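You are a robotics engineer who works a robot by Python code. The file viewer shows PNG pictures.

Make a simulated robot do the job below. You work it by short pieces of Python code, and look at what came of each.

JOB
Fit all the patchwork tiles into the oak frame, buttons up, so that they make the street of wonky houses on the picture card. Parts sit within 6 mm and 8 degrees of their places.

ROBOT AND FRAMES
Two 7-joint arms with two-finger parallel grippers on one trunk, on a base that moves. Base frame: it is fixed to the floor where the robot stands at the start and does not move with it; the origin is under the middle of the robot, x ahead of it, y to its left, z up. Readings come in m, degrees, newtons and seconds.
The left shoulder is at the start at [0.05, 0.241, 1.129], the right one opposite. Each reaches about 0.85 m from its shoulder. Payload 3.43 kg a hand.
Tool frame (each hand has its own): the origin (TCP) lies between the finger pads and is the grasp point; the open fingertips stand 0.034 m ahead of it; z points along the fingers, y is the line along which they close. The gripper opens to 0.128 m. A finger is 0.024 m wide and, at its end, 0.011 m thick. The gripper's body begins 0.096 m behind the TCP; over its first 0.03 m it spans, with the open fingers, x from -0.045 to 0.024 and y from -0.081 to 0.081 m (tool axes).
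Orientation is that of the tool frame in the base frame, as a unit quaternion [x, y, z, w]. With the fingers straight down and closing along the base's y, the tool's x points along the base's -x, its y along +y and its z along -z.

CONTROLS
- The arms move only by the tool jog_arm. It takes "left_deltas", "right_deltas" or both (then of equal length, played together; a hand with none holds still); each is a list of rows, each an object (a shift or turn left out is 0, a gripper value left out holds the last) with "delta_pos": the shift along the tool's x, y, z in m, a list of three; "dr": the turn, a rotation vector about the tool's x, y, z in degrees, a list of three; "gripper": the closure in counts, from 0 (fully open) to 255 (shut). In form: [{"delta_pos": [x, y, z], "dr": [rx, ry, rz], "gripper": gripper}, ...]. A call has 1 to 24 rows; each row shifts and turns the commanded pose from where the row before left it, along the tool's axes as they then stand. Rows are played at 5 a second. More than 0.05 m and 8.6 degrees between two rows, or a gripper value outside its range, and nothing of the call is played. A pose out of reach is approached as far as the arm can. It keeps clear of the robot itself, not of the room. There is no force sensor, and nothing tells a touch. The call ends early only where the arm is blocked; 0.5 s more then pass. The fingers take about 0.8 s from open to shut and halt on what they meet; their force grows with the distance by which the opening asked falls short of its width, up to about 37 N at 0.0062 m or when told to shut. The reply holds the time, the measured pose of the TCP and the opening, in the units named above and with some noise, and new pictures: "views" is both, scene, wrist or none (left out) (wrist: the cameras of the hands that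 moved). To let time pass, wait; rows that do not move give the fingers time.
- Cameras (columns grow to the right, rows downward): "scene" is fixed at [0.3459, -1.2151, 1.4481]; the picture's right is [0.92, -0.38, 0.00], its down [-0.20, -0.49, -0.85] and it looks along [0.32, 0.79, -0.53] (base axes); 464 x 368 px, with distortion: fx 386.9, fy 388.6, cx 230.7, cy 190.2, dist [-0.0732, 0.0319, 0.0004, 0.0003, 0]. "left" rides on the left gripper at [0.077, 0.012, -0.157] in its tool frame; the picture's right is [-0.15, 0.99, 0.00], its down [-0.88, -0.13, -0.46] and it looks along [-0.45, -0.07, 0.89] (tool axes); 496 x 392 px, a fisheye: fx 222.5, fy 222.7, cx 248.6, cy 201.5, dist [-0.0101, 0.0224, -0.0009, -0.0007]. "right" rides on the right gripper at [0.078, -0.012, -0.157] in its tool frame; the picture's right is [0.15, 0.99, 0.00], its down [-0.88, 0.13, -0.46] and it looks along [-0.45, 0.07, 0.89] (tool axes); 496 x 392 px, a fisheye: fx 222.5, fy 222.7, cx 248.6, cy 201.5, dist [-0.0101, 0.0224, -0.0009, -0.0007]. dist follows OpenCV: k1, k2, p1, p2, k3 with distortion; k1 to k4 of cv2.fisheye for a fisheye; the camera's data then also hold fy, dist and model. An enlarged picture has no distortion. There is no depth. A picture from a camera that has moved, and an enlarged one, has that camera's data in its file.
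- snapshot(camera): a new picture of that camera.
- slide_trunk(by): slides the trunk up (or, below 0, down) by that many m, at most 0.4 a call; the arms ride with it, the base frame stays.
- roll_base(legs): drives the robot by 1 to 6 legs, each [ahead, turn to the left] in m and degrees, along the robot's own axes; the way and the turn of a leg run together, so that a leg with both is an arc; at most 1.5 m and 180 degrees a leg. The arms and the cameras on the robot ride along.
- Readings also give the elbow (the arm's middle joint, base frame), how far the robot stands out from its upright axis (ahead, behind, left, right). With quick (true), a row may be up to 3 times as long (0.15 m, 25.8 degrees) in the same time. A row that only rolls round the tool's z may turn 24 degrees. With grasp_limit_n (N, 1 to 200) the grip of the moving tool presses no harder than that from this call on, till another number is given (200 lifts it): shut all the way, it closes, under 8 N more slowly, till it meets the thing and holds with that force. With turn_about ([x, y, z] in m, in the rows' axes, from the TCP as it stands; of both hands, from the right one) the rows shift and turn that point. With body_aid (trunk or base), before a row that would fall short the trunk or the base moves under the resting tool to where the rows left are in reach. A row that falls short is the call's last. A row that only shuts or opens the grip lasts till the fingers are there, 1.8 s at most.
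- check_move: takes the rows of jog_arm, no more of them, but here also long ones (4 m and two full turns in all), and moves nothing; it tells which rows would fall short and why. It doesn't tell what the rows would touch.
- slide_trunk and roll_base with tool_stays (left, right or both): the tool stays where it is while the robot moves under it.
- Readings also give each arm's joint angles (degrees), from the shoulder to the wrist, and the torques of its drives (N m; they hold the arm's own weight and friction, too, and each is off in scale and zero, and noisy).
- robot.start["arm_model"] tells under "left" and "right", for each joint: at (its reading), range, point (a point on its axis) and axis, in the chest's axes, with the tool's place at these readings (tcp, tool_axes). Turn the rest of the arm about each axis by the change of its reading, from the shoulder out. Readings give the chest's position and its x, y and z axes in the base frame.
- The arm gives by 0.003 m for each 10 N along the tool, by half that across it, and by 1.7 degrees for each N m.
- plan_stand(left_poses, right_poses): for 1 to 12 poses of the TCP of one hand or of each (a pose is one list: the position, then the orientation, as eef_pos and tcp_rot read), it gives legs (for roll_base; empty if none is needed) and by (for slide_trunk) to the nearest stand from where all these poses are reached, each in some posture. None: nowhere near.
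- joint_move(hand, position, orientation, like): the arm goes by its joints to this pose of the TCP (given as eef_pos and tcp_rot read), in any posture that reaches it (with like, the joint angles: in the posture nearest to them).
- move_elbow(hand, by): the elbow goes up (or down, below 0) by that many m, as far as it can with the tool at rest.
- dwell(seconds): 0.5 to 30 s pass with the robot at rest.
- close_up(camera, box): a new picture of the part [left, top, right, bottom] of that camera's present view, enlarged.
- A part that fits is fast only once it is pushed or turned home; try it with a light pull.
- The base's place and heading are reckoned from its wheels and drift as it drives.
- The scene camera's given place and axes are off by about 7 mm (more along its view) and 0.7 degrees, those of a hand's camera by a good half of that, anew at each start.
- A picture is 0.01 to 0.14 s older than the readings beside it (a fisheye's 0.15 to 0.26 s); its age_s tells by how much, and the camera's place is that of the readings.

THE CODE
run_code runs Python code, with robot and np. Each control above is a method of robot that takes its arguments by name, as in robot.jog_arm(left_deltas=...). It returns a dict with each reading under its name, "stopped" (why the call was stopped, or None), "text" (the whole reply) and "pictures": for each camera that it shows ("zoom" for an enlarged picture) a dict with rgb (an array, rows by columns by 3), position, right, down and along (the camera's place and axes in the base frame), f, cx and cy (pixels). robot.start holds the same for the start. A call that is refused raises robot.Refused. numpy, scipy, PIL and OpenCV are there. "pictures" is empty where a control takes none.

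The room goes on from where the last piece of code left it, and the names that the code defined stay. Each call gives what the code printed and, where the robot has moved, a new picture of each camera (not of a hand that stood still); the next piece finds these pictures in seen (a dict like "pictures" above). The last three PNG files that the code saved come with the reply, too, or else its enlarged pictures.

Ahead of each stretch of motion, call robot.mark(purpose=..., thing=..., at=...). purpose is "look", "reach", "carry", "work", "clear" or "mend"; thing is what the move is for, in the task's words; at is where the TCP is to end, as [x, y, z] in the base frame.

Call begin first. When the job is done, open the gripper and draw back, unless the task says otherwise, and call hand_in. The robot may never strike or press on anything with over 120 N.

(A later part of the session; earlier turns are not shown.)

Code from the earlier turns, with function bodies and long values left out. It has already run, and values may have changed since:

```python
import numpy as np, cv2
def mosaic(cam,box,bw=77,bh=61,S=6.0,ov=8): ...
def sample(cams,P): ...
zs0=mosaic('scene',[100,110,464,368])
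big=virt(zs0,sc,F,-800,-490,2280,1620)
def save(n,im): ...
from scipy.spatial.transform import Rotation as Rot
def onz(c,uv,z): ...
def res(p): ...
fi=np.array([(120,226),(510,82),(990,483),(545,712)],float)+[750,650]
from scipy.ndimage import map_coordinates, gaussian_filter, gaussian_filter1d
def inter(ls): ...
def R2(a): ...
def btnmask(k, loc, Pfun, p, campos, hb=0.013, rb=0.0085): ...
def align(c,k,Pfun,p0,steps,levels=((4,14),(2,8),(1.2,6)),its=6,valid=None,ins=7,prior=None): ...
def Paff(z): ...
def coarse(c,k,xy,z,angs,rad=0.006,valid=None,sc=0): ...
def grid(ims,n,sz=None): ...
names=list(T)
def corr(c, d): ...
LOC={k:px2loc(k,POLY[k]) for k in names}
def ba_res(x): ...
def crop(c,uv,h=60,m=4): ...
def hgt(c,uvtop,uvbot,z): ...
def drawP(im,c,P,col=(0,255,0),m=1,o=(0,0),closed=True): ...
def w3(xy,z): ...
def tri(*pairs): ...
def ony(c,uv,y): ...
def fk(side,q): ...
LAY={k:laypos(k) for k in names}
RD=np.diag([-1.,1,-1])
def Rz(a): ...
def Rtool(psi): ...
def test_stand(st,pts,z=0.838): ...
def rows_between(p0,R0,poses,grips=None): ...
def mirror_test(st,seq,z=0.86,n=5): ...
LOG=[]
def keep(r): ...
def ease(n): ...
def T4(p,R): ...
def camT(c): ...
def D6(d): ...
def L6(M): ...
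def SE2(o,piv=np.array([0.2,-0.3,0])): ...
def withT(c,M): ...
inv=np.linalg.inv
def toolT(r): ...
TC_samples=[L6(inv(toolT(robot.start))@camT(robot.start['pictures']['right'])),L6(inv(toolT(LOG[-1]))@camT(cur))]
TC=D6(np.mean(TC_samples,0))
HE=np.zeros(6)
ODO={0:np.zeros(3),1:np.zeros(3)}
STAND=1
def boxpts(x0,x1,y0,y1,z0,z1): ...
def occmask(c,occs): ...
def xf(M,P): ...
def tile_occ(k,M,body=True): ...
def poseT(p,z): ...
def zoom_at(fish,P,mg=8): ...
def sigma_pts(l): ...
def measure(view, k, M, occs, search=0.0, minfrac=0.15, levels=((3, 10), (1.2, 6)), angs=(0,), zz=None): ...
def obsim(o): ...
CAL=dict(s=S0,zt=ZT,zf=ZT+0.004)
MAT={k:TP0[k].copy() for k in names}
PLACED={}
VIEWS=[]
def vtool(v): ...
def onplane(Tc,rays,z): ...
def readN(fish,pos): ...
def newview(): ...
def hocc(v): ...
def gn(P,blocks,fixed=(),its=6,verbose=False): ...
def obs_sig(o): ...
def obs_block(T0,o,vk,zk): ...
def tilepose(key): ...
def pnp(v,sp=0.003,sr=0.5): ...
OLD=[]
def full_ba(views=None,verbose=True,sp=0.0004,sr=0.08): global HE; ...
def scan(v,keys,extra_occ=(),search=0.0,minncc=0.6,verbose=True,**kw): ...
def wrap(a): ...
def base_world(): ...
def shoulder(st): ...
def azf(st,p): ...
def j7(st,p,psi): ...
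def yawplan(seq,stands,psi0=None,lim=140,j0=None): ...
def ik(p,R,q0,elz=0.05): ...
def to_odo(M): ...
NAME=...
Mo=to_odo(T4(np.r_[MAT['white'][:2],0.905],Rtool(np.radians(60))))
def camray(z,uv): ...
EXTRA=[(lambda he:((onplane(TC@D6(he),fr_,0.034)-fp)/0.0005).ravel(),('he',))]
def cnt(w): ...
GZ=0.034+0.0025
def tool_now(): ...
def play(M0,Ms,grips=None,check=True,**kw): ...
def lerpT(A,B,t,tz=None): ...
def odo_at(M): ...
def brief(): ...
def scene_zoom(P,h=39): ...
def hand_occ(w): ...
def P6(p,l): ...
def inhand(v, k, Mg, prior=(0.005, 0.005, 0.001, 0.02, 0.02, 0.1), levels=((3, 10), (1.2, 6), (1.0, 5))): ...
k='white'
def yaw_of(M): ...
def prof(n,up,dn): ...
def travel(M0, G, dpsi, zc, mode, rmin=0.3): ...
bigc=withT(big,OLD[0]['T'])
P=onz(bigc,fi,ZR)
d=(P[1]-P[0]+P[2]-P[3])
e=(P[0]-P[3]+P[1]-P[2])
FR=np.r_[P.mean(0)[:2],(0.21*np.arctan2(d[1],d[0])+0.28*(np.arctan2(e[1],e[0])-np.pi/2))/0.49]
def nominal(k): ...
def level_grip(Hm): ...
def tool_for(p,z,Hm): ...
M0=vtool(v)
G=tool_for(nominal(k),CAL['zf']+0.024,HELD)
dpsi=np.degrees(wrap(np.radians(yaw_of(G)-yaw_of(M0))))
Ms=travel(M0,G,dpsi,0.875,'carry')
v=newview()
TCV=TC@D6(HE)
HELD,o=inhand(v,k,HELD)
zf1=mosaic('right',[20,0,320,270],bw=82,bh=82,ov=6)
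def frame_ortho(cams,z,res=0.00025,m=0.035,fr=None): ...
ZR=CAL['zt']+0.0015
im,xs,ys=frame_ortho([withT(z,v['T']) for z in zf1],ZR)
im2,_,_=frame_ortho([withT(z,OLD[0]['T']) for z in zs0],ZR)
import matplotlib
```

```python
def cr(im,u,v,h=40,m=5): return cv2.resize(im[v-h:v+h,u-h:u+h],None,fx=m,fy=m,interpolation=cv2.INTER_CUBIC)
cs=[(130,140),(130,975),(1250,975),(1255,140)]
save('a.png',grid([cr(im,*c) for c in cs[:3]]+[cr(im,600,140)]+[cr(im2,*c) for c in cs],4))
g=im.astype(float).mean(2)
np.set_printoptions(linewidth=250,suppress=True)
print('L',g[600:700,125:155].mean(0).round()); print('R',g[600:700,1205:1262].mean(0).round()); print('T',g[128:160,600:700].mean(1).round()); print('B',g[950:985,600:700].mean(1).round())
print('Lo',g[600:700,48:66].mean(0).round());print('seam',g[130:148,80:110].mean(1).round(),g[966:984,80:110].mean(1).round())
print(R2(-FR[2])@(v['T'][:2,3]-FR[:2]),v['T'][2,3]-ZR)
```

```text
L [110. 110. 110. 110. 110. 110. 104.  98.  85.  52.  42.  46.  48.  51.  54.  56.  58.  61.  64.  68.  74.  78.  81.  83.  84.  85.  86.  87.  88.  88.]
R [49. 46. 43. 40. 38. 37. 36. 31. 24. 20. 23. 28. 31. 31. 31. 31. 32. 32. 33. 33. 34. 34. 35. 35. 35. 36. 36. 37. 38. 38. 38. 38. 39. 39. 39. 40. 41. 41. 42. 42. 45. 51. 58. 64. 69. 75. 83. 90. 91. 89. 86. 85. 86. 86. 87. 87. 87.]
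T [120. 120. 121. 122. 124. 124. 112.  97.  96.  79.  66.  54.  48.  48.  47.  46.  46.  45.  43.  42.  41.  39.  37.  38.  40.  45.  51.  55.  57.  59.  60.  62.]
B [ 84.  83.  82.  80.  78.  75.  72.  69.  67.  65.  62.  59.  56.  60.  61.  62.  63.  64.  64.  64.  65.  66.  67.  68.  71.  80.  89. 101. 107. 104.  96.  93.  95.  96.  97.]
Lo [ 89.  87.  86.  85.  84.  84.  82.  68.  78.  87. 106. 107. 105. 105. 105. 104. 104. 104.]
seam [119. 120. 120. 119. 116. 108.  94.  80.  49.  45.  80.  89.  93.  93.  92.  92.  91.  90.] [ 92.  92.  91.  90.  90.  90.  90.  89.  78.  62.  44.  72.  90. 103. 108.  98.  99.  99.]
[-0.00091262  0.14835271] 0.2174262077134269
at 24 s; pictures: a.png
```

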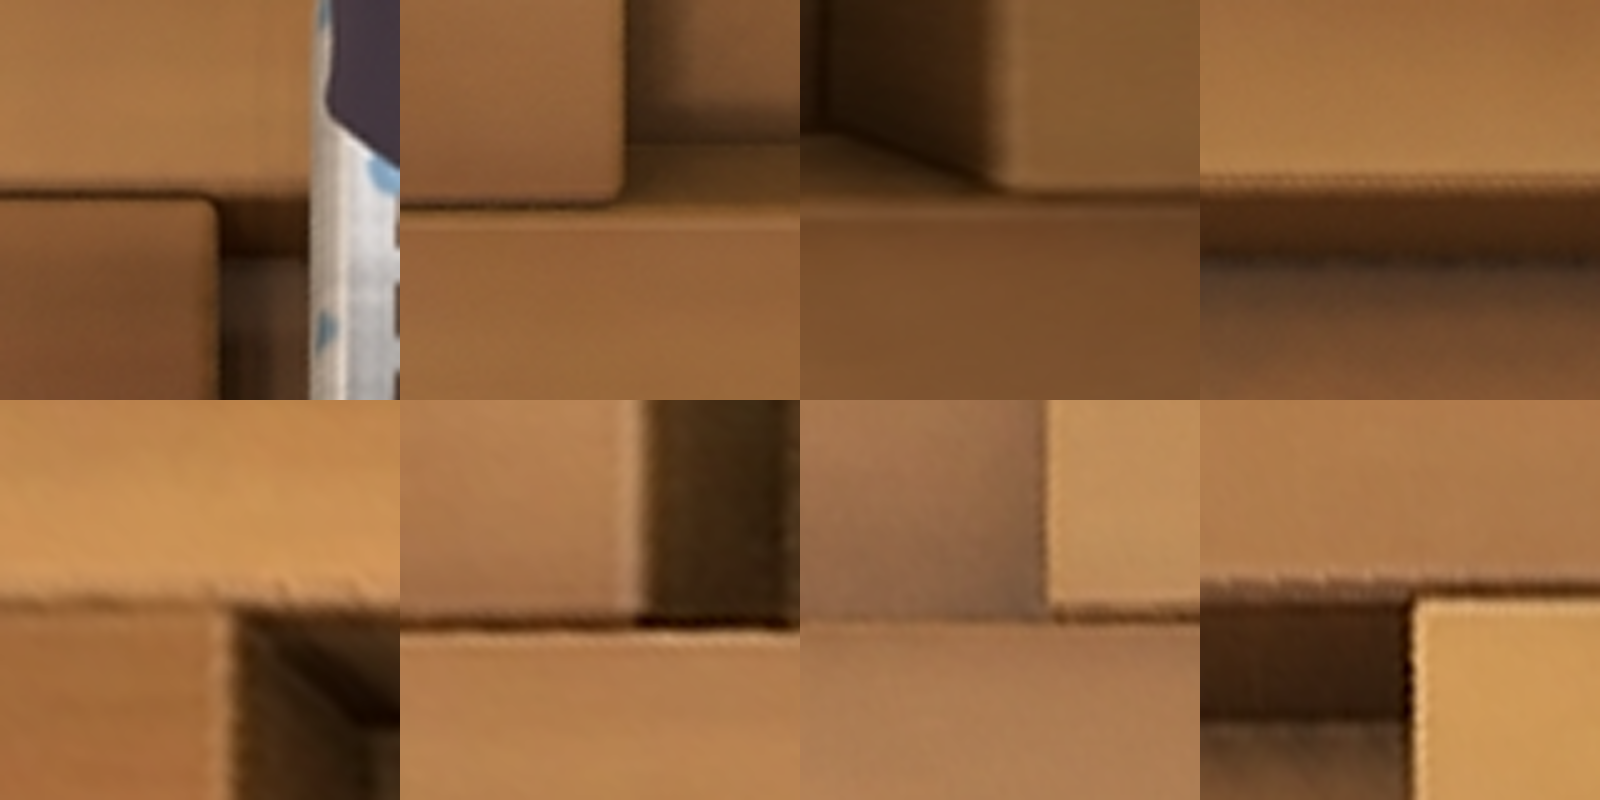

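```python
FD=np.array([0.2099,0.2797]); ZFL=0.7922
FR=np.r_[FR[:2]+R2(FR[2])@[0.00103,0.00174],FR[2]]
def walls(v,cams,occs,verbose=True,seg=0.02,w=0.0012):
    Mf=poseT(FR,0); Tc=inv(Mf)@v['T']; cs=[withT(z,Tc) for z in cams]; out=[]
    oms=[dict(c,rgb=np.repeat(occmask(c,[xf(inv(Mf),o) for o in occs])[...,None]*255,3,2).astype(np.uint8)) for c in cs] if occs else None
    for ax in(0,1):
        for sg in(1,-1):
            pos=sg*FD[ax]/2; inside=(pos-Tc[ax,3])*sg
            if -0.003<inside<0.03: continue
            kind='j' if inside>0 else 's'; h=0 if kind=='j' else 0.006
            if kind=='s' and -inside>0.8*(Tc[2,3]-ZFL): continue
            L=FD[1-ax]/2-0.012; res_=[]
            for c0 in np.linspace(-L+seg/2,L-seg/2,int(2*L/seg)):
                ss=np.arange(-w,w+1e-9,0.00005); tt=c0+np.arange(-seg/2,seg/2,0.0002); S_,T_=np.meshgrid(ss,tt)
                P=np.zeros(S_.shape+(3,)); P[...,ax]=pos+S_; P[...,1-ax]=T_; P[...,2]=ZFL+h
                I=sample(cs,P).astype(float).mean(2)
                if I.min()<=0 or (oms and sample(oms,P).max()>10): continue
                if np.linalg.norm(P[0,0,:2]-Tc[:2,3])>1.45*(Tc[2,3]-ZFL) and v.get('name')!='scene': continue
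                g=gaussian_filter1d(I.mean(0),2)
                f=gaussian_filter1d(I.mean(0),4,order=2) if kind=='j' else np.abs(np.gradient(g))
                i=f[5:-5].argmax()+5
                if i in(5,len(f)-6): continue
                Q=np.zeros(3);Q[ax]=pos+ss[i];Q[1-ax]=c0;Q[2]=ZFL+h; q=xf(inv(Tc),Q); res_.append((ss[i],q/np.linalg.norm(q)))
            if len(res_)>=2:
                out.append(dict(ax=ax,sg=sg,h=h,rays=np.array([a[1] for a in res_])))
                if verbose: print('  wall',ax,sg,kind,(np.array([a[0] for a in res_])*1e3).round(2))
    v['walls']=out
def wall_block(T0,o,vk,mul=1):
    def fn(d,fr,fd,z):
        q=(onplane(T0@D6(d),o['rays'],z[0]+o['h'])-fr[:2])@R2(fr[2]); r=(q[:,o['ax']]-o['sg']*fd[o['ax']]/2)/(0.00007*mul*np.sqrt(len(q)))
        return r
    return (fn,(vk,'FR','FD','zfl'),2.)
def full_ba(views=None,verbose=True,sp=0.0005,sr=0.08):
    global HE,FR,FD,ZFL,TCV
    views=VIEWS if views is None else views
    P={'he':HE.copy(),'zt':np.array([CAL['zt']]),'zf':np.array([CAL['zf']]),'s':np.array([CAL['s']]),'FR':FR.copy(),'FD':FD.copy(),'zfl':np.array([ZFL])}; bl=[]
    for s_ in ODO: P['odo',s_]=ODO[s_].copy()
    allv=OLD+list(views); T0s=[w['T'].copy() for w in allv]
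    for i,w in enumerate(allv):
        vk=('v',i);P[vk]=np.zeros(6);T0=T0s[i]
        for o in w['obs']:
            P.setdefault(o['key'],np.array(tilepose(o['key']))); bl.append(obs_block(T0,o,vk,'zt' if o['key'][0]=='mat' else 'zf'))
        for o in w.get('walls',[]): bl.append(wall_block(T0,o,vk,2 if w.get('name') else 1))
        if w.get('name') in('scene','left'):
            a=1 if w['name']=='scene' else 0.55
            bl.append((lambda d,T0=T0,N=w['N'],a=a:L6(inv(N)@T0@D6(d))/a/np.r_[0.004,0.004,0.007,[np.radians(0.45)]*3],(vk,)))
        elif not w.get('fixedcam'):
            bl.append((lambda d,he,od,T0=T0,N=w['N']:L6(inv(SE2(od)@N@inv(TC))@T0@D6(d)@inv(TC@D6(he)))/np.r_[[sp]*3,[np.radians(sr)]*3],(vk,'he',('odo',w['stand']))))
    bl.append((lambda he:he/np.r_[0.0025,0.0025,0.004,[np.radians(0.28)]*3],('he',)))
    bl.append((lambda z,zf:(zf-z-0.010)/0.0005,('zfl','zf')))
    bl.append((lambda fd:np.array([fd[1]-fd[0]-0.07*CAL['s']])/0.0002,('FD',)))
    for s_ in ODO: bl.append((lambda o:o/0.05,(('odo',s_),)))
    for e in EXTRA: bl.append(e)
    sd=gn(P,bl,fixed=[('odo',0)])
    HE=P['he']; TCV=TC@D6(HE); CAL.update(zt=P['zt'][0],zf=P['zf'][0],s=P['s'][0]); FR=P['FR'];FD=P['FD'];ZFL=P['zfl'][0]
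    for s_ in ODO: ODO[s_]=P['odo',s_]
    for i,w in enumerate(allv): w['T']=T0s[i]@D6(P['v',i])
    for k in P:
        if k[0]=='mat': MAT[k[1]]=P[k]
        if k[0]=='fr': PLACED[k[1]]=P[k]
        if k[0]=='old': GONE[k]=P[k]
    if verbose:
        print('HE',(HE[:3]*1e3).round(2),np.degrees(HE[3:]).round(2),{a:round(float(b),4) for a,b in CAL.items()},'floor',round(ZFL,4),'odo',ODO[STAND].round(4))
        print('FR',FR[:2].round(4),np.degrees(FR[2]).round(2),'margin/side',((FD-np.array([0.21,0.28])*CAL['s'])*500).round(2),'+-',(sd['FD']*500).round(2))
        rs=[(np.sqrt((b[0](*[P[k] for k in b[1]])**2).mean()),b[1][:2]) for b in bl if len(b)==3]; print('obs rms',np.median([a[0] for a in rs]).round(2),[(round(float(a),1),b) for a,b in sorted(rs,key=lambda q:-q[0])[:3]])
        for w in allv[3:][-3:]:
            e=L6(inv(SE2(ODO[w['stand']])@w['N']@inv(TC))@vtool(w)); print('  view',w.get('id'),len(w['obs']),(e[:3]*1e3).round(2),np.degrees(e[3:]).round(2))
GONE={}
def tilepose(key): return MAT[key[1]] if key[0]=='mat' else PLACED[key[1]] if key[0]=='fr' else GONE[key]
def heldocc(v,k): return hocc(v)+tile_occ(k,vtool(v)@HELD)
for it in range(2):
    walls(v,zf1,heldocc(v,k)); walls(OLD[0],zs0,[]); full_ba()
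```

```text
wall 0 1 j [ 0.1   0.1   0.05 -0.05 -0.4 ]
  wall 0 -1 j [ 0.2   0.2   0.15  0.1   0.05 -0.   -0.   -0.05 -0.1  -0.15 -0.15 -0.2 ]
  wall 1 1 s [-0.15 -0.1  -0.05 -0.05 -0.   -0.   -0.   -0.    0.05]
  wall 1 -1 j [-0.    0.05  0.1   0.1   0.15  0.2   0.25  0.2 ]
  wall 0 1 j [ 0.2   0.15  0.15  0.1   0.05 -0.1  -0.15 -0.2  -0.2  -0.2  -0.2  -0.2 ]
  wall 0 -1 s [-0.   -0.   -0.   -0.   -0.05 -0.1  -0.2  -0.2  -0.2  -0.25 -0.25 -0.3 ]
  wall 1 1 j [-0.6  -0.4  -0.25 -0.45 -0.45 -0.2  -0.25 -0.25 -0.05]
  wall 1 -1 s [-0.8  -0.7  -0.6  -0.6  -0.55 -0.5  -0.45 -0.45 -0.4 ]
HE [ 1.99 -1.32  2.82] [ 0.14  0.1  -0.03] {'s': 0.9961, 'zt': 0.7982, 'zf': 0.802} floor 0.792 odo [-0.005   0.0002  0.015 ]
FR [ 0.7782 -0.6482] 6.63 margin/side [0.44 0.48] +- [0.14 0.17]
obs rms 0.38 [(0.9, (('v', 6), 'FR')), (0.9, (('v', 0), ('mat', 'cloud'))), (0.8, (('v', 0), ('mat', 'olive')))]
  view 1 12 [ 0.85 -0.62  0.26] [0.01 0.01 0.04]
  view 2 5 [-0.31  0.27 -0.63] [ 0.04 -0.01 -0.02]
  view 3 3 [0.27 0.05 0.64] [ 0.02 -0.03  0.01]
  wall 0 1 j [ 0.05  0.1   0.05  0.05 -0.3 ]
  wall 0 -1 j [-0. -0. -0. -0. -0. -0. -0. -0. -0. -0. -0. -0.]
  wall 1 1 s [-0.   -0.    0.05  0.05  0.05 -0.   -0.05 -0.05 -0.05]
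  wall 1 -1 j [-0.05 -0.   -0.   -0.   -0.   -0.    0.05 -0.05]
  wall 0 1 j [-0.   -0.    0.05  0.05  0.05 -0.05 -0.1  -0.05 -0.05 -0.    0.05  0.1 ]
  wall 0 -1 s [-0.05 -0.   -0.    0.05  0.1   0.1   0.05  0.05  0.05  0.1   0.15  0.1 ]
  wall 1 1 j [-0.1   0.1   0.2  -0.05 -0.1   0.1  -0.   -0.05  0.1 ]
  wall 1 -1 s [-0.1  -0.05 -0.   -0.05 -0.05 -0.   -0.05 -0.05 -0.05]
HE [ 1.99 -1.32  2.81] [ 0.14  0.1  -0.03] {'s': 0.9961, 'zt': 0.7983, 'zf': 0.802} floor 0.792 odo [-0.005   0.0002  0.0149]
FR [ 0.7782 -0.6482] 6.63 margin/side [0.43 0.48] +- [0.14 0.17]
obs rms 0.38 [(0.9, (('v', 6), 'FR')), (0.9, (('v', 0), ('mat', 'cloud'))), (0.8, (('v', 0), ('mat', 'olive')))]
  view 1 12 [ 0.85 -0.62  0.26] [0.01 0.01 0.04]
  view 2 5 [-0.31  0.27 -0.63] [ 0.04 -0.01 -0.02]
  view 3 3 [0.27 0.06 0.64] [ 0.02 -0.03  0.01]
at 24 s; pictures: none, as the robot has not moved
```

```python
def read_odo():
    f=robot.snapshot(camera='right')['pictures']['right']; return readN(f,LOG[-1]['right_eef_pos'])@inv(TC)
# rebuild the commanded pose from the joint_move's goal and the rows played since
A1=T4([0.5058,-0.1036,0.9055],np.array([[-0.5022,-0.8647,-0.001],[-0.8647,0.5022,-0.0032],[0.0033,-0.0007,-1.0]]))
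U,_,Vt=np.linalg.svd(A1[:3,:3]);A1[:3,:3]=U@Vt
G1=T4([0.50325,-0.10124,0.79814+GZ],Rtool(np.radians(60)))
C1=Mo@inv(A1)@G1; print('after descent cmd',C1[:3,3].round(4),'read',LOG[-4]['right_eef_pos'],LOG[-3]['right_eef_pos'])
e=L6(inv(C1)@VIEWS[2]['N']@inv(TC)); print((e[:3]*1e3).round(2),np.degrees(e[3:]).round(2))
C2=C1@inv(M0)@Ms[-1]; e=L6(inv(C2)@read_odo()); print(C2[:3,3].round(4),(e[:3]*1e3).round(2),np.degrees(e[3:]).round(2))
e=L6(inv(Mo)@VIEWS[1]['N']@inv(TC)); print('hover',(e[:3]*1e3).round(2),np.degrees(e[3:]).round(2))
print(np.degrees(np.array(TC_samples)[:,3:]).round(2), np.degrees(L6(TC)[3:]))
print(LOG[-1]['text'])
```

```text
after descent cmd [ 0.5109 -0.1052  0.8341] read [0.5108, -0.1051, 0.8327] [0.5108, -0.1051, 0.8329]
[-0.03  0.15  1.25] [-0.04  0.07 -0.18]
[ 0.8353 -0.5375  0.8614] [-0.45  0.46 -2.38] [-0.    0.13 -0.16]
hover [-0.63  0.56 -0.7 ] [0.02 0.19 0.15]
[[-22.37 -19.32  79.93]
 [-22.33 -19.33  79.95]
 [-22.33 -19.33  79.95]
 [-22.29 -19.23  79.91]
 [-22.35 -19.27  79.91]
 [-22.37 -19.27  79.91]
 [-22.36 -19.25  79.9 ]
 [-22.32 -19.37  79.99]] [-22.35285526 -19.32371064  79.93783899]
time: 24.4
left_eef_pos: [0.1581, 0.1205, 1.0672]
left_tcp_rot: [-0.698, 0.716, 0.003, 0.0]
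left_width: 0.1279
left_joint angles: [117.0, 65.4, -84.0, 121.2, -63.6, 109.6, -88.9]
left_joint torques: [11.08, -4.27, 5.78, -3.69, -0.06, 0.11, 0.02]
left_elbow: [-0.1228, 0.1162, 1.1929]
right_eef_pos: [0.8359, -0.5373, 0.8638]
right_tcp_rot: [0.23, 0.973, 0.001, -0.001]
right_width: 0.013
right_joint angles: [102.4, 130.6, -97.8, 103.5, -97.3, 93.6, -121.7]
right_joint torques: [-2.19, -2.41, 6.26, 0.89, 0.03, 0.05, -0.06]
right_elbow: [0.5706, -0.6779, 1.0836]
trunk travel left (down, up): [-0.299, 0.102]
robot x, y, heading: [0.2216, -0.3072, 58.5]
stands out: [0.385, 0.28, 0.578, 0.688]
chest position: [0.2228, -0.3105, 1.1247]
chest axes: [[0.5238, 0.8518, 0.0], [-0.8518, 0.5238, 0.0], [0.0, 0.0, 1.0]]
at 24 s; pictures: none, as the robot has not moved
```

```python
def fr_pose(k,dx=0,dy=0,dth=0): return np.r_[FR[:2]+R2(FR[2])@(LAY[k]*CAL['s']+np.array([dx,dy])*1e-3),FR[2]+np.radians(dth)]
def rel(k,p): return np.r_[(R2(-FR[2])@(p[:2]-FR[:2])-LAY[k]*CAL['s'])*1e3,np.degrees(wrap(p[2]-FR[2]))]
def held_pose(v):
    M=vtool(v)@HELD; return np.array([M[0,3],M[1,3],np.arctan2(M[1,0]-M[0,1],M[0,0]+M[1,1])]),M[2,3]
p,z=held_pose(v); print('now',rel(k,p).round(2),(z-CAL['zf'])*1e3)
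M0=vtool(v); G=tool_for(fr_pose(k,-0.6,-0.6),CAL['zf']+0.003,HELD); R_before=read_odo()
play(M0,[lerpT(M0,G,a,b) for a,b in ((0.6,0.15),(1,0.4),(1,0.65),(1,0.85),(1,0.96),(1,1))]); brief(); keep(robot.dwell(seconds=0.5)); brief()
e=L6(inv(R_before@inv(M0)@G)@read_odo()); print('by readings',(e[:3]*1e3).round(2),np.degrees(e[3:]).round(2))
v=newview(); ob=scan(v,[('mat',a) for a in ('ywin','mint','pdoor')]); pnp(v); HELD,o=inhand(v,k,HELD)
zs=mosaic('right',[20,0,320,270],bw=110,bh=100,ov=6); walls(v,zs,heldocc(v,k)); full_ba()
p,z=held_pose(v); print('now',rel(k,p).round(2),(z-CAL['zf'])*1e3)
save('a.png',frame_ortho([withT(z,v['T']) for z in zs],ZFL+0.007)[0])
```

```text
now [-2.48 -2.7  -0.19] 26.335519622485037
t 25.8 tcp [0.8377, -0.535, 0.8379] w 0.013 q [102.4, 130.2, -102.3, 102.8, -98.3, 89.2, -121.4] elbow [0.5704, -0.6755, 1.0824] chest z 1.1247
t 26.3 tcp [0.8377, -0.5351, 0.838] w 0.013 q [102.4, 130.2, -102.3, 102.8, -98.3, 89.2, -121.4] elbow [0.5704, -0.6755, 1.0824] chest z 1.1247
by readings [-0.24 -0.04  2.47] [-0.03  0.1   0.06]
   ('mat', 'ywin') ncc 0.98 frac 0.88 [-1.    0.35] 0.13 [-0.002  0.002 -0.   ]
   ('mat', 'mint') ncc 0.98 frac 0.76 [0.52 0.7 ] 0.15 [-0.004  0.002 -0.   ]
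   ('mat', 'pdoor') ncc 0.97 frac 0.80 [ 1.16 -0.35] 0.11 [-0.005  0.002  0.   ]
in hand white ncc 0.98 frac 0.41 pos [ 1.15 -0.44 34.8 ] tilt [ 0.06 -0.8 ] moved [0.01 0.04 0.03] [ 0.08 -0.    0.03] sd [0.02 0.01 0.06] [0.14 0.09 0.01]
  wall 0 1 j [-0.1 -0.1 -0.1]
  wall 0 -1 j [-0.   -0.   -0.    0.05  0.05  0.05  0.05  0.05  0.05  0.1   0.1 ]
  wall 1 1 s [0.2  0.2  0.2  0.15]
  wall 1 -1 j [0.6  0.55]
HE [ 2.01 -1.34  2.78] [ 0.14  0.1  -0.02] {'s': 0.9968, 'zt': 0.798, 'zf': 0.8017} floor 0.7917 odo [-0.0048  0.0004  0.0145]
FR [ 0.7785 -0.6484] 6.61 margin/side [0.47 0.48] +- [0.13 0.16]
obs rms 0.38 [(1.0, (('v', 6), 'FR')), (0.9, (('v', 0), ('mat', 'cloud'))), (0.8, (('v', 0), ('mat', 'olive')))]
  view 2 5 [-0.28  0.31 -0.48] [ 0.03 -0.   -0.04]
  view 3 3 [-0.02  0.07  0.84] [ 0.01 -0.04 -0.02]
  view 4 3 [ 0.31 -0.   -0.49] [ 0.01 -0.01  0.12]
now [-0.86 -0.52 -0.15] 2.051914535304733
at 26 s; pictures: scene, right, a.png
```

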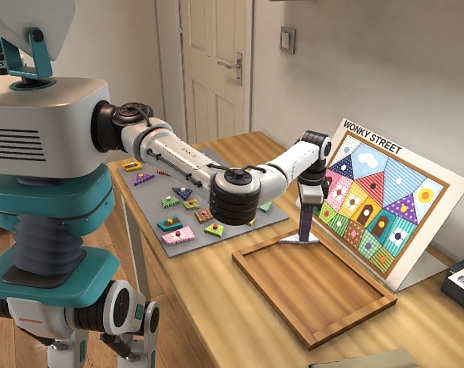

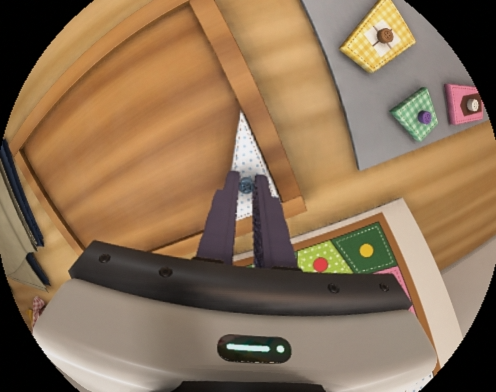

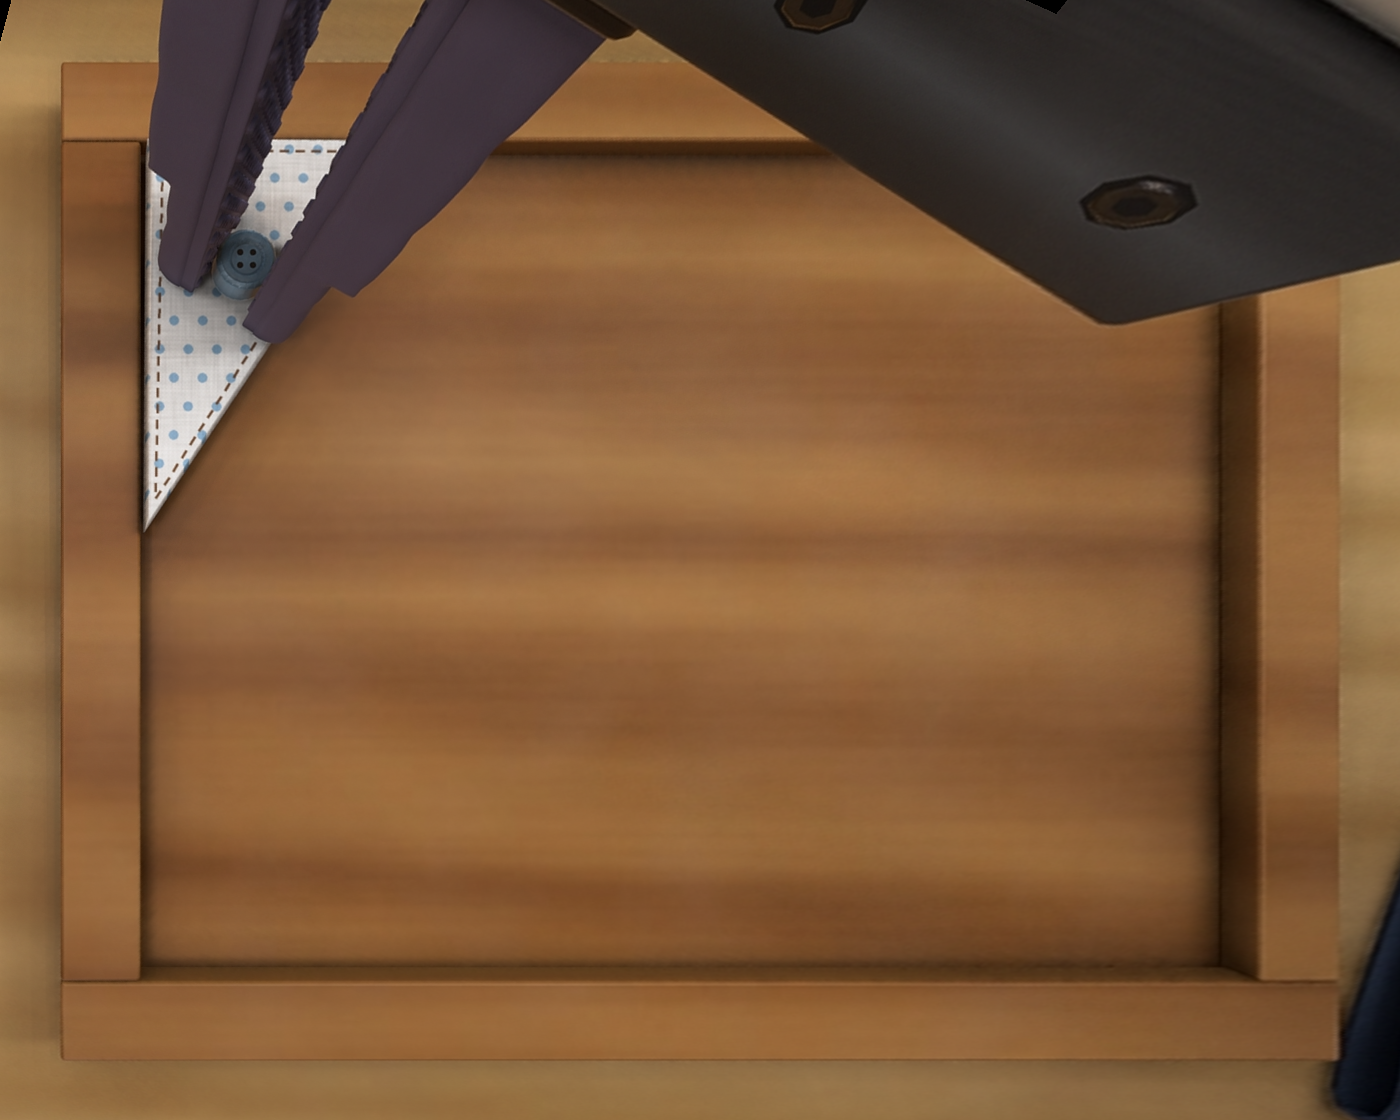

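```python
CMD=C2@inv(M0)@G   # commanded pose, wheel-reckoned frame
def cmdw(): return SE2(ODO[STAND])@CMD
def go(Ms,grips=None,**kw):
    # Ms: commanded poses in the world frame
    global CMD
    M0=cmdw(); r=play(M0,Ms,grips,**kw); CMD=to_odo(Ms[-1]); return r
def track():
    M=read_odo(); print('  read-cmd',((M[:3,3]-CMD[:3,3])*1e3).round(2),np.degrees(Rot.from_matrix(M[:3,:3]@CMD[:3,:3].T).as_rotvec()).round(2))
def fine_goal(v,p,z):
    # commanded pose that moves the held tile from its pictured pose to p,z (upright tool kept)
    q,zq=held_pose(v); c=np.r_[q[:2],zq]; R=Rz(wrap(p[2]-q[2]))
    return T4(np.r_[p[:2],z]-R@c,R)@cmdw()
track()
G=fine_goal(v,fr_pose(k,0.4,0.4),CAL['zf']-0.0005); M0=cmdw()
go([lerpT(M0,G,a,b) for a,b in ((0.6,0.3),(1,0.7),(1,1))]); keep(robot.dwell(seconds=0.5)); brief(); track()
v=newview(); ob=scan(v,[('mat',a) for a in ('ywin','mint','pdoor')]); pnp(v); HELD,o=inhand(v,k,HELD)
zs=mosaic('right',[20,0,320,270],bw=110,bh=100,ov=6); walls(v,zs,heldocc(v,k)); full_ba()
p,z=held_pose(v); print('now',rel(k,p).round(2),(z-CAL['zf'])*1e3); print(LOG[-1]['right_joint torques'])
save('a.png',frame_ortho([withT(z,v['T']) for z in zs],ZFL+0.007)[0][:600,:600])
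```

```text
read-cmd [ 0.75  0.1  -0.09] [0.14 0.19 0.09]
t 27.5 tcp [0.8385, -0.5339, 0.8369] w 0.013 q [102.4, 129.9, -102.6, 102.5, -98.3, 88.9, -121.4] elbow [0.5755, -0.6772, 1.0823] chest z 1.1247
  read-cmd [0.38 0.25 1.36] [ 0.07  0.19 -0.11]
   ('mat', 'ywin') ncc 0.98 frac 0.88 [0.29 0.05] 0.05 [-0.     0.002  0.   ]
   ('mat', 'mint') ncc 0.98 frac 0.76 [ 0.13 -0.44] 0.07 [-0.003  0.002 -0.001]
   ('mat', 'pdoor') ncc 0.97 frac 0.80 [-0.09 -0.47] 0.03 [-0.005  0.001  0.   ]
in hand white ncc 0.98 frac 0.41 pos [ 1.12 -0.44 34.87] tilt [ 0.17 -0.77] moved [ 0.03 -0.02 -0.08] [-0.08 -0.07 -0.03] sd [0.02 0.01 0.06] [0.14 0.09 0.01]
  wall 0 1 j [-0.15 -0.2  -0.15]
  wall 0 -1 j [-0.25 -0.2  -0.2  -0.15 -0.2  -0.15 -0.15 -0.15 -0.15 -0.1  -0.1 ]
  wall 1 1 s [0.1 0.1 0.1 0.1]
HE [ 1.99 -1.32  2.87] [ 0.14  0.1  -0.01] {'s': 0.9967, 'zt': 0.7979, 'zf': 0.8016} floor 0.7916 odo [-0.0049  0.0004  0.0143]
FR [ 0.7785 -0.6484] 6.61 margin/side [0.47 0.49] +- [0.13 0.16]
obs rms 0.38 [(1.0, (('v', 6), 'FR')), (0.9, (('v', 0), ('mat', 'cloud'))), (0.8, (('v', 0), ('mat', 'olive')))]
  view 3 3 [0.07 0.2  0.83] [ 0.02 -0.05 -0.03]
  view 4 3 [ 0.4   0.13 -0.51] [ 0.01 -0.02  0.11]
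  view 5 3 [-0.23 -0.31 -0.02] [-0.04  0.02  0.05]
now [ 0.32 -0.11 -0.17] 0.4418291611149039
[-2.73, -2.28, 5.61, 1.02, 0.06, 0.04, 0.0]
at 28 s; pictures: scene, a.png
```

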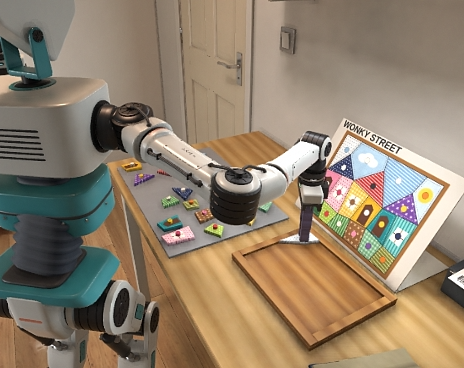

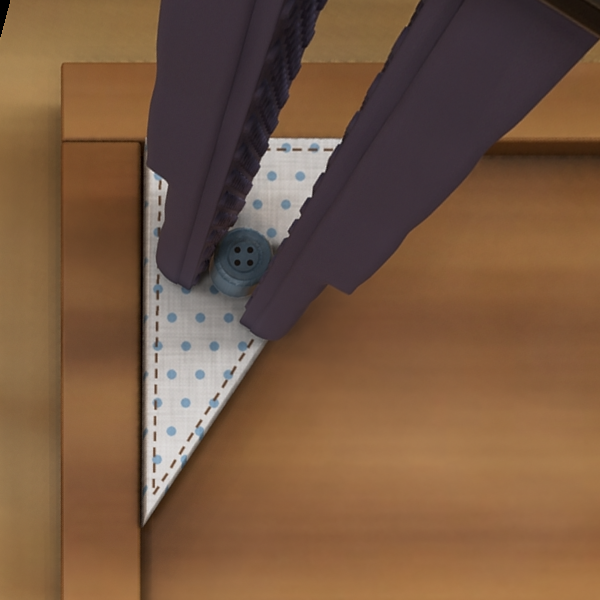

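```python
OPEN=cnt(0.030)
robot.mark(purpose='clear',thing=NAME[k],at=odo_at(T4(cmdw()[:3,3]+[0,0,0.03],np.eye(3))))
PLACED[k]=held_pose(v)[0]
r=keep(robot.jog_arm(right_deltas=[{'gripper':OPEN}])); brief(); track()
v=newview(); v['T']=VIEWS[-2]['T'].copy(); ob=scan(v,[('mat',a) for a in ('ywin','mint','pdoor')]); pnp(v); ob=scan(v,[('fr',k)])
zs=mosaic('right',[20,0,320,270],bw=110,bh=100,ov=6); walls(v,zs,hocc(v)+tile_occ(k,poseT(PLACED[k],CAL['zf']))); full_ba()
print(rel(k,PLACED[k]).round(2))
c=scene_zoom(np.r_[PLACED[k][:2],CAL['zf']]); save('b.png',cv2.resize(c['rgb'],None,fx=2,fy=2,interpolation=cv2.INTER_CUBIC))
```

```text
t 28.3 tcp [0.8395, -0.5335, 0.8383] w 0.0295 q [102.5, 129.8, -102.7, 102.5, -98.3, 88.7, -121.4] elbow [0.5741, -0.678, 1.0835] chest z 1.1247
  read-cmd [1.38 0.65 2.76] [ 0.13  0.06 -0.03]
   ('mat', 'ywin') ncc 0.98 frac 0.88 [-1.01  1.1 ] -0.13 [0.001 0.002 0.001]
   ('mat', 'mint') ncc 0.98 frac 0.76 [1.18 1.26] -0.12 [-0.003  0.002 -0.001]
   ('mat', 'pdoor') ncc 0.97 frac 0.80 [ 1.91 -0.31] -0.17 [-0.005  0.001  0.001]
   ('fr', 'white') ncc 0.98 frac 0.69 [-0.14 -0.64] -0.49 [0.001 0.002 0.001]
  wall 0 1 j [-0.05 -0.1 ]
  wall 0 -1 j [-0.1  -0.05 -0.05 -0.05 -0.05 -0.05 -0.05 -0.05 -0.05 -0.   -0.  ]
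  wall 1 1 s [0.1  0.1  0.1  0.05]
HE [ 1.98 -1.36  2.66] [ 0.14  0.1  -0.  ] {'s': 0.9965, 'zt': 0.7983, 'zf': 0.8023} floor 0.792 odo [-0.005   0.0006  0.0142]
FR [ 0.7782 -0.6484] 6.6 margin/side [0.48 0.5 ] +- [0.12 0.16]
obs rms 0.38 [(1.0, (('v', 6), 'FR')), (0.9, (('v', 0), ('mat', 'cloud'))), (0.8, (('v', 3), ('mat', 'ywin')))]
  view 4 3 [ 0.28  0.03 -0.71] [ 0.02 -0.03  0.11]
  view 5 3 [-0.35 -0.4  -0.22] [-0.03  0.01  0.04]
  view 6 4 [0.49 0.38 1.17] [-0.03  0.04  0.05]
[ 0.13 -0.75 -0.54]
at 28 s; pictures: scene, right, b.png
```

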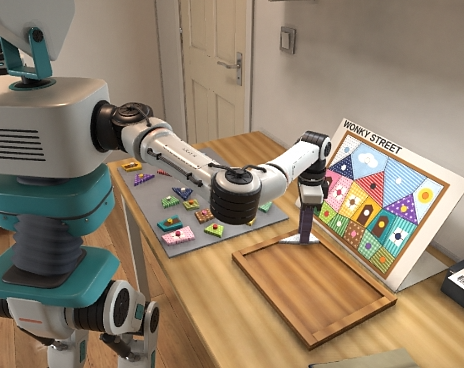

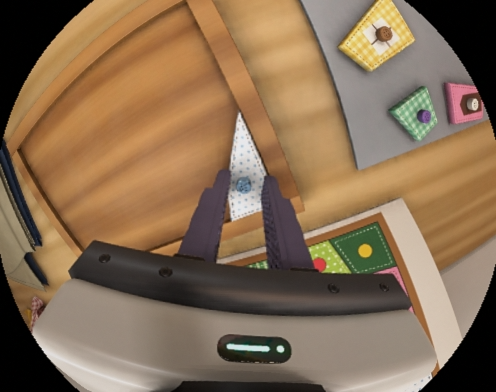

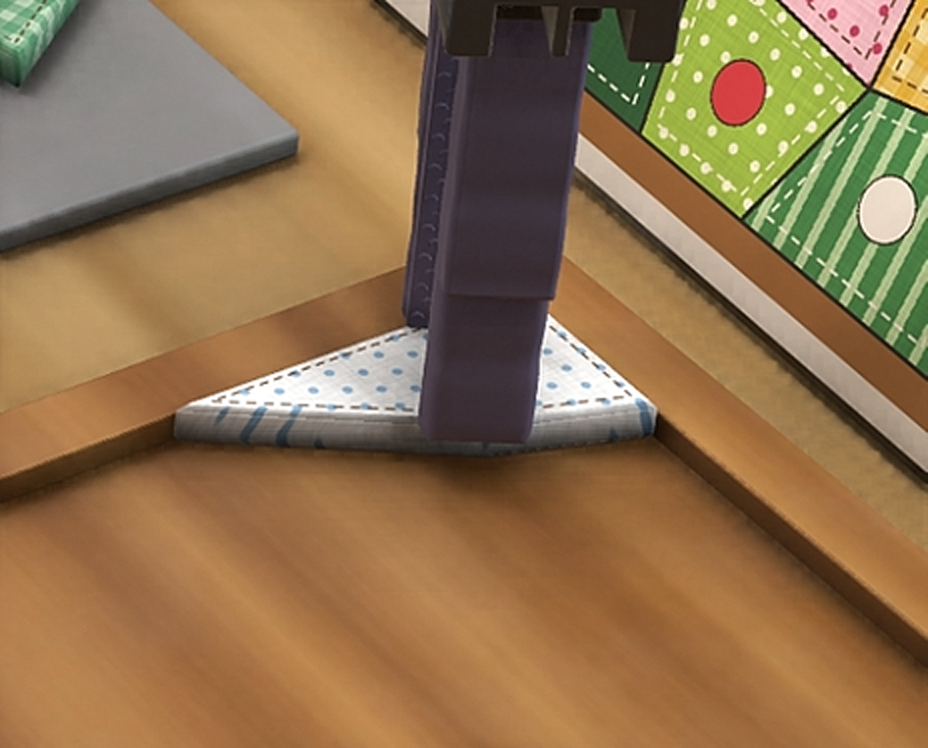

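```python
for w in VIEWS[2:]:
    M=vtool(w); Rr=SE2(ODO[1])@w['N']@inv(TC)
    print(w['id'],w['t'],'vision',(M[:3,3]*1e3).round(2),np.degrees(M[:2,2]).round(2),round(yaw_of(M),2),' reading',(Rr[:3,3]*1e3).round(2),np.degrees(Rr[:2,2]).round(2),round(yaw_of(Rr),2))
print('cmd',(cmdw()[:3,3]*1e3).round(2),np.degrees(cmdw()[:2,2]).round(2),yaw_of(cmdw()))
for r in LOG[2:]:
    b=r['robot x, y, heading']; t,Rr,_,_=fk('right',r['right_joint angles']); P=T4([b[0],b[1],1.129],Rz(np.radians(b[2])))
    print(r['time'],r['right_eef_pos'],xf(P,t).round(4),r['right_joint angles'],r['right_joint torques'],r['chest position'],r['left_eef_pos'])
```

```text
2 20.0 vision [502.9  -99.79 833.54] [0.03 0.12] 60.36  reading [ 502.99 -100.14  832.9 ] [-0.01  0.14] 60.3
3 24.4 vision [ 834.28 -527.6   863.17] [-0.05  0.06] -25.82  reading [ 834.19 -527.68  863.8 ] [-0.1  0.1] -25.85
4 26.3 vision [ 835.72 -525.3   838.71] [-0.07  0.07] -25.83  reading [ 835.96 -525.45  838.  ] [-0.09  0.1 ] -25.72
5 27.5 vision [ 836.88 -524.76  837.12] [-0.09  0.07] -25.82  reading [ 836.74 -524.24  836.9 ] [-0.09  0.04] -25.77
6 28.3 vision [ 837.46 -523.27  837.13] [0.02 0.14] -25.74  reading [ 837.73 -523.83  838.3 ] [0.04 0.1 ] -25.69
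cmd [ 836.36 -524.5   835.54] [ 0.1  -0.03] -25.662930513191768
16.0 [0.5132, -0.1072, 0.9056] [ 0.5117 -0.1053  0.9073] [102.3, 43.0, -99.8, 130.4, -83.8, 83.2, -94.3] [10.97, -0.57, 5.49, -0.66, 0.06, 0.14, -0.01] [0.2229, -0.3086, 1.1256] [0.1579, 0.1205, 1.0672]
16.5 [0.5132, -0.107, 0.9057] [ 0.5116 -0.1049  0.9078] [102.3, 43.0, -99.7, 130.4, -83.8, 83.2, -94.3] [10.45, 0.02, 5.34, -0.91, 0.02, 0.04, -0.05] [0.2231, -0.3086, 1.1256] [0.1581, 0.1205, 1.0673]
18.4 [0.5108, -0.1051, 0.8327] [ 0.5091 -0.1021  0.835 ] [93.2, 41.0, -106.0, 129.0, -97.1, 77.7, -92.7] [10.93, -0.31, 5.26, 0.53, 0.05, -0.01, 0.03] [0.2231, -0.3086, 1.1256] [0.1581, 0.1204, 1.0672]
20.0 [0.5108, -0.1051, 0.8329] [ 0.5092 -0.102   0.8354] [93.3, 41.0, -106.0, 129.0, -97.0, 77.7, -92.7] [10.84, -0.08, 5.35, 0.41, -0.06, 0.03, -0.04] [0.2231, -0.3086, 1.1256] [0.158, 0.1205, 1.0672]
23.9 [0.836, -0.5369, 0.8638] [ 0.8354 -0.5334  0.8661] [102.4, 130.5, -97.8, 103.6, -97.4, 93.5, -121.6] [-2.84, -2.94, 6.3, 0.55, -0.04, 0.11, -0.08] [0.2228, -0.3104, 1.1247] [0.1581, 0.1206, 1.0673]
24.4 [0.8359, -0.5373, 0.8638] [ 0.8347 -0.5343  0.8659] [102.4, 130.6, -97.8, 103.5, -97.3, 93.6, -121.7] [-2.19, -2.41, 6.26, 0.89, 0.03, 0.05, -0.06] [0.2228, -0.3105, 1.1247] [0.1581, 0.1205, 1.0672]
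25.8 [0.8377, -0.535, 0.8379] [ 0.8362 -0.5319  0.8414] [102.4, 130.2, -102.3, 102.8, -98.3, 89.2, -121.4] [-2.46, -2.36, 6.32, 0.67, 0.08, 0.0, -0.06] [0.2227, -0.3105, 1.1247] [0.158, 0.1205, 1.0672]
26.3 [0.8377, -0.5351, 0.838] [ 0.8362 -0.5319  0.8414] [102.4, 130.2, -102.3, 102.8, -98.3, 89.2, -121.4] [-2.3, -2.61, 6.27, 0.86, 0.02, 0.06, -0.04] [0.2228, -0.3105, 1.1247] [0.158, 0.1205, 1.0672]
27.0 [0.8386, -0.5339, 0.8368] [ 0.838  -0.5313  0.84  ] [102.5, 129.9, -102.6, 102.4, -98.3, 88.9, -121.5] [-2.58, -3.12, 5.25, 0.51, 0.09, -0.07, -0.01] [0.2226, -0.3104, 1.1247] [0.1579, 0.1205, 1.0672]
27.5 [0.8385, -0.5339, 0.8369] [ 0.8375 -0.5312  0.84  ] [102.4, 129.9, -102.6, 102.5, -98.3, 88.9, -121.4] [-2.73, -2.28, 5.61, 1.02, 0.06, 0.04, 0.0] [0.2225, -0.3104, 1.1247] [0.1578, 0.1205, 1.0671]
28.3 [0.8395, -0.5335, 0.8383] [ 0.8384 -0.5297  0.8397] [102.5, 129.8, -102.7, 102.5, -98.3, 88.7, -121.4] [-3.08, -1.17, 4.63, 0.5, -0.29, 0.44, -0.05] [0.2225, -0.3102, 1.1247] [0.1577, 0.1207, 1.067]
at 28 s; pictures: none, as the robot has not moved
```

```python
def inset_poly(P,d):
    n=len(P); c=P.mean(0); Ls=[]
    for i in range(n):
        a,b=P[i],P[(i+1)%n]; nn=np.array([(b-a)[1],-(b-a)[0]]); nn/=np.linalg.norm(nn)
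        if nn@(a-c)<0: nn=-nn
        Ls.append(np.r_[nn,-(nn@a-d)])
    return np.array([inter([Ls[i-1],Ls[i]]) for i in range(n)]),np.array(Ls)
INS={a:inset_poly(LOC[a]*1e3,0.5) for a in names}
CON=[]  # (a,b,n,point,gap0): gap = gap0 + n.(disp_b - disp_a)
for i,a in enumerate(names):
    Pa=INS[a][0]+LAY[a]*1e3
    for n_,off in (((1,0),105.5),((-1,0),105.5),((0,1),140.5),((0,-1),140.5)):
        for p_ in Pa:
            g=off-p_@np.array(n_)
            if g<4: CON.append((a,None,np.array(n_,float),p_,g))
    for b in names[i+1:]:
        best=None
        for s_,t_ in((a,b),(b,a)):
            Ps=INS[s_][0]; Pt=INS[t_][0]+LAY[t_]*1e3-LAY[s_]*1e3
            for j,L_ in enumerate(INS[s_][1]):
                g=Pt@L_[:2]+L_[2]; ln=np.linalg.norm(Ps[j]-Ps[(j+1)%len(Ps)]); score=round(g.min()*3)+ln*1e-3
                if best is None or score>best[0]: best=(score,s_,t_,L_[:2],Pt+LAY[s_]*1e3,g)
        _,s_,t_,n_,Pt,g=best
        dmin=min(np.linalg.norm(p_-q_) for p_ in Pa for q_ in INS[b][0]+LAY[b]*1e3)
        if g.min()<4 and (dmin<6 or g.min()>0.8) and dmin<60:
            if dmin>=6: continue
            for p_,g_ in zip(Pt,g):
                if g_<4: CON.append((s_,t_,n_,p_,g_))
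print(len(CON), sorted(set((c[0],c[1]) for c in CON if c[1] and c[4]<0.85)))
def jac(a,n_,p_):
    r=p_-LAY[a]*1e3; return np.array([n_[0],n_[1],np.radians(1)*(n_[1]*r[0]-n_[0]*r[1])])
def gaps(U,k):
    out={}
    for a,b,n_,p_,g in CON:
        if k in(a,b) and a in U and (b is None or b in U):
            gg=g-jac(a,n_,p_)@U[a]+(jac(b,n_,p_)@U[b] if b else 0); o=(b if a==k else a) or 'wall%+d%+d'%tuple(n_); out.setdefault(o,[]).append(round(float(gg),2))
    return out
def plan_layout(order,U0,show=True,wo=0.03):
    idx={a:i for i,a in enumerate(order)}; n=5*len(order); rowsA=[];g0=[];kind=[];own=[]
    for a,b,n_,p_,g in CON:
        if a not in idx and (b is None or b not in idx): continue
        A=np.zeros(n)
        for t_,s_ in((a,-1),(b,1)):
            if t_ is None: continue
            if t_ in idx: A[5*idx[t_]:5*idx[t_]+3]=s_*jac(t_,n_,p_)
            else: g=g+s_*jac(t_,n_,p_)@U0[t_]
        last=max((t_ for t_ in(a,b) if t_ in idx),key=idx.get); rowsA.append(A);g0.append(g);kind.append(0);own.append(last)
        A=A.copy(); A[5*idx[last]+3:5*idx[last]+5]=n_*(1 if last==b else -1); rowsA.append(A);g0.append(g);kind.append(1);own.append(last)
    A=np.array(rowsA);g0=np.array(g0);kind=np.array(kind);own=np.array(own)
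    m=np.where(kind,0.8,0.4);s=np.where(kind,0.3,0.15);w=np.where(kind,1,0.5); reg=np.tile([0.005,0.005,0.05,wo,wo],len(order))
    f=lambda x:(w*np.exp(np.minimum(-(g0+A@x-m)/s,50))).sum()+reg@x**2
    x=np.zeros(n)
    for it in range(100):
        e=w*np.exp(np.minimum(-(g0+A@x-m)/s,50)); d=-np.linalg.solve((A.T*(e/s**2))@A+2*np.diag(reg),-A.T@(e/s)+2*reg*x); t=1
        while f(x+t*d)>f(x) and t>1e-4: t/=2
        x=x+t*d
        if np.abs(d).max()<1e-4: break
    g=g0+A@x; X=x.reshape(-1,5)
    if show:
        for a in order[:show if show is not True else 99]: print('  %-8s'%a,X[idx[a]].round(2),'final %.2f drop %.2f'%(g[(own==a)&(kind==0)].min(),g[(own==a)&(kind==1)].min()))
    return {a:X[idx[a]] for a in order},f(x),g[kind==1].min()
U0={'white':np.array([0.13,-0.2,-0.2])}
base='cloud bstripe sun navy red purple'.split()
for rest in ('twin ydoor dgreen pdoor pwin ywin tdoor lime gstripe olive mint brown','twin ydoor dgreen pdoor tdoor pwin ywin olive mint lime gstripe brown','twin ydoor ywin dgreen pdoor tdoor pwin lime gstripe olive mint brown','twin ydoor ywin dgreen pdoor tdoor pwin lime gstripe brown olive mint','twin ydoor ywin dgreen pdoor tdoor pwin olive mint brown lime gstripe','twin ydoor dgreen pdoor tdoor pwin ywin olive mint brown gstripe lime','twin ydoor dgreen pdoor tdoor pwin ywin lime gstripe brown mint olive'):
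    print(rest,plan_layout(base+rest.split(),U0,show=False)[1:])
_=plan_layout(base+'twin ydoor dgreen pdoor tdoor pwin ywin olive mint lime gstripe brown'.split(),U0)
```

```text
118 []
twin ydoor dgreen pdoor pwin ywin tdoor lime gstripe olive mint brown (np.float64(13.420124082405307), np.float64(1.190141575413585))
twin ydoor dgreen pdoor tdoor pwin ywin olive mint lime gstripe brown (np.float64(13.420124082405309), np.float64(1.190141575413585))
twin ydoor ywin dgreen pdoor tdoor pwin lime gstripe olive mint brown (np.float64(13.085347858010458), np.float64(1.2340236479974536))
twin ydoor ywin dgreen pdoor tdoor pwin lime gstripe brown olive mint (np.float64(12.904606932088665), np.float64(1.2259357357433853))
twin ydoor ywin dgreen pdoor tdoor pwin olive mint brown lime gstripe (np.float64(13.099508203800065), np.float64(1.2346773147409476))
twin ydoor dgreen pdoor tdoor pwin ywin olive mint brown gstripe lime (np.float64(13.386663897529942), np.float64(1.1938188910807461))
twin ydoor dgreen pdoor tdoor pwin ywin lime gstripe brown mint olive (np.float64(13.18536198587275), np.float64(1.196753593205352))
  cloud    [ 0.29 -0.   -0.14 -1.48 -1.09] final 0.61 drop 2.09
  bstripe  [ 0.42 -0.   -0.01 -1.44 -1.53] final 0.57 drop 2.01
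  sun      [ 0.24 -0.34 -0.03 -3.17  0.61] final 0.73 drop 1.34
  navy     [ 0.49  0.11 -0.2  -2.02 -0.55] final 0.62 drop 1.97
  red      [ 0.74 -0.08 -0.2  -1.36 -0.13] final 0.65 drop 1.20
  purple   [ 0.86 -0.04 -0.06 -1.46 -0.22] final 0.75 drop 1.31
  twin     [ 1.07 -0.39 -0.02 -1.54  1.38] final 0.68 drop 2.06
  ydoor    [ 0.86 -0.08 -0.16 -1.25  1.05] final 0.75 drop 2.13
  dgreen   [-0.25  0.41 -0.    1.37 -1.43] final 0.68 drop 2.11
  pdoor    [ 0.47  0.42 -0.06 -0.33 -2.04] final 0.63 drop 1.54
  tdoor    [ 1.04  0.1  -0.24 -2.82 -0.36] final 0.71 drop 1.43
  pwin     [ 0.64  0.69 -0.04 -1.65 -0.99] final 0.63 drop 1.56
  ywin     [ 1.01 -0.08 -0.13 -1.02  0.35] final 0.72 drop 1.19
  olive    [ 0.02 -0.35 -0.21  0.5   0.71] final 0.67 drop 1.22
  mint     [ 0.89 -0.63 -0.27 -0.39  0.77] final 0.84 drop 1.24
  lime     [ 0.64  0.75  0.01 -0.34 -0.71] final 0.91 drop 1.26
  gstripe  [ 0.2   0.77  0.09  0.25 -0.71] final 1.08 drop 1.38
  brown    [ 0.4  -0.19 -0.14  0.   -0.02] final 1.33 drop 1.33
at 28 s; pictures: none, as the robot has not moved
```

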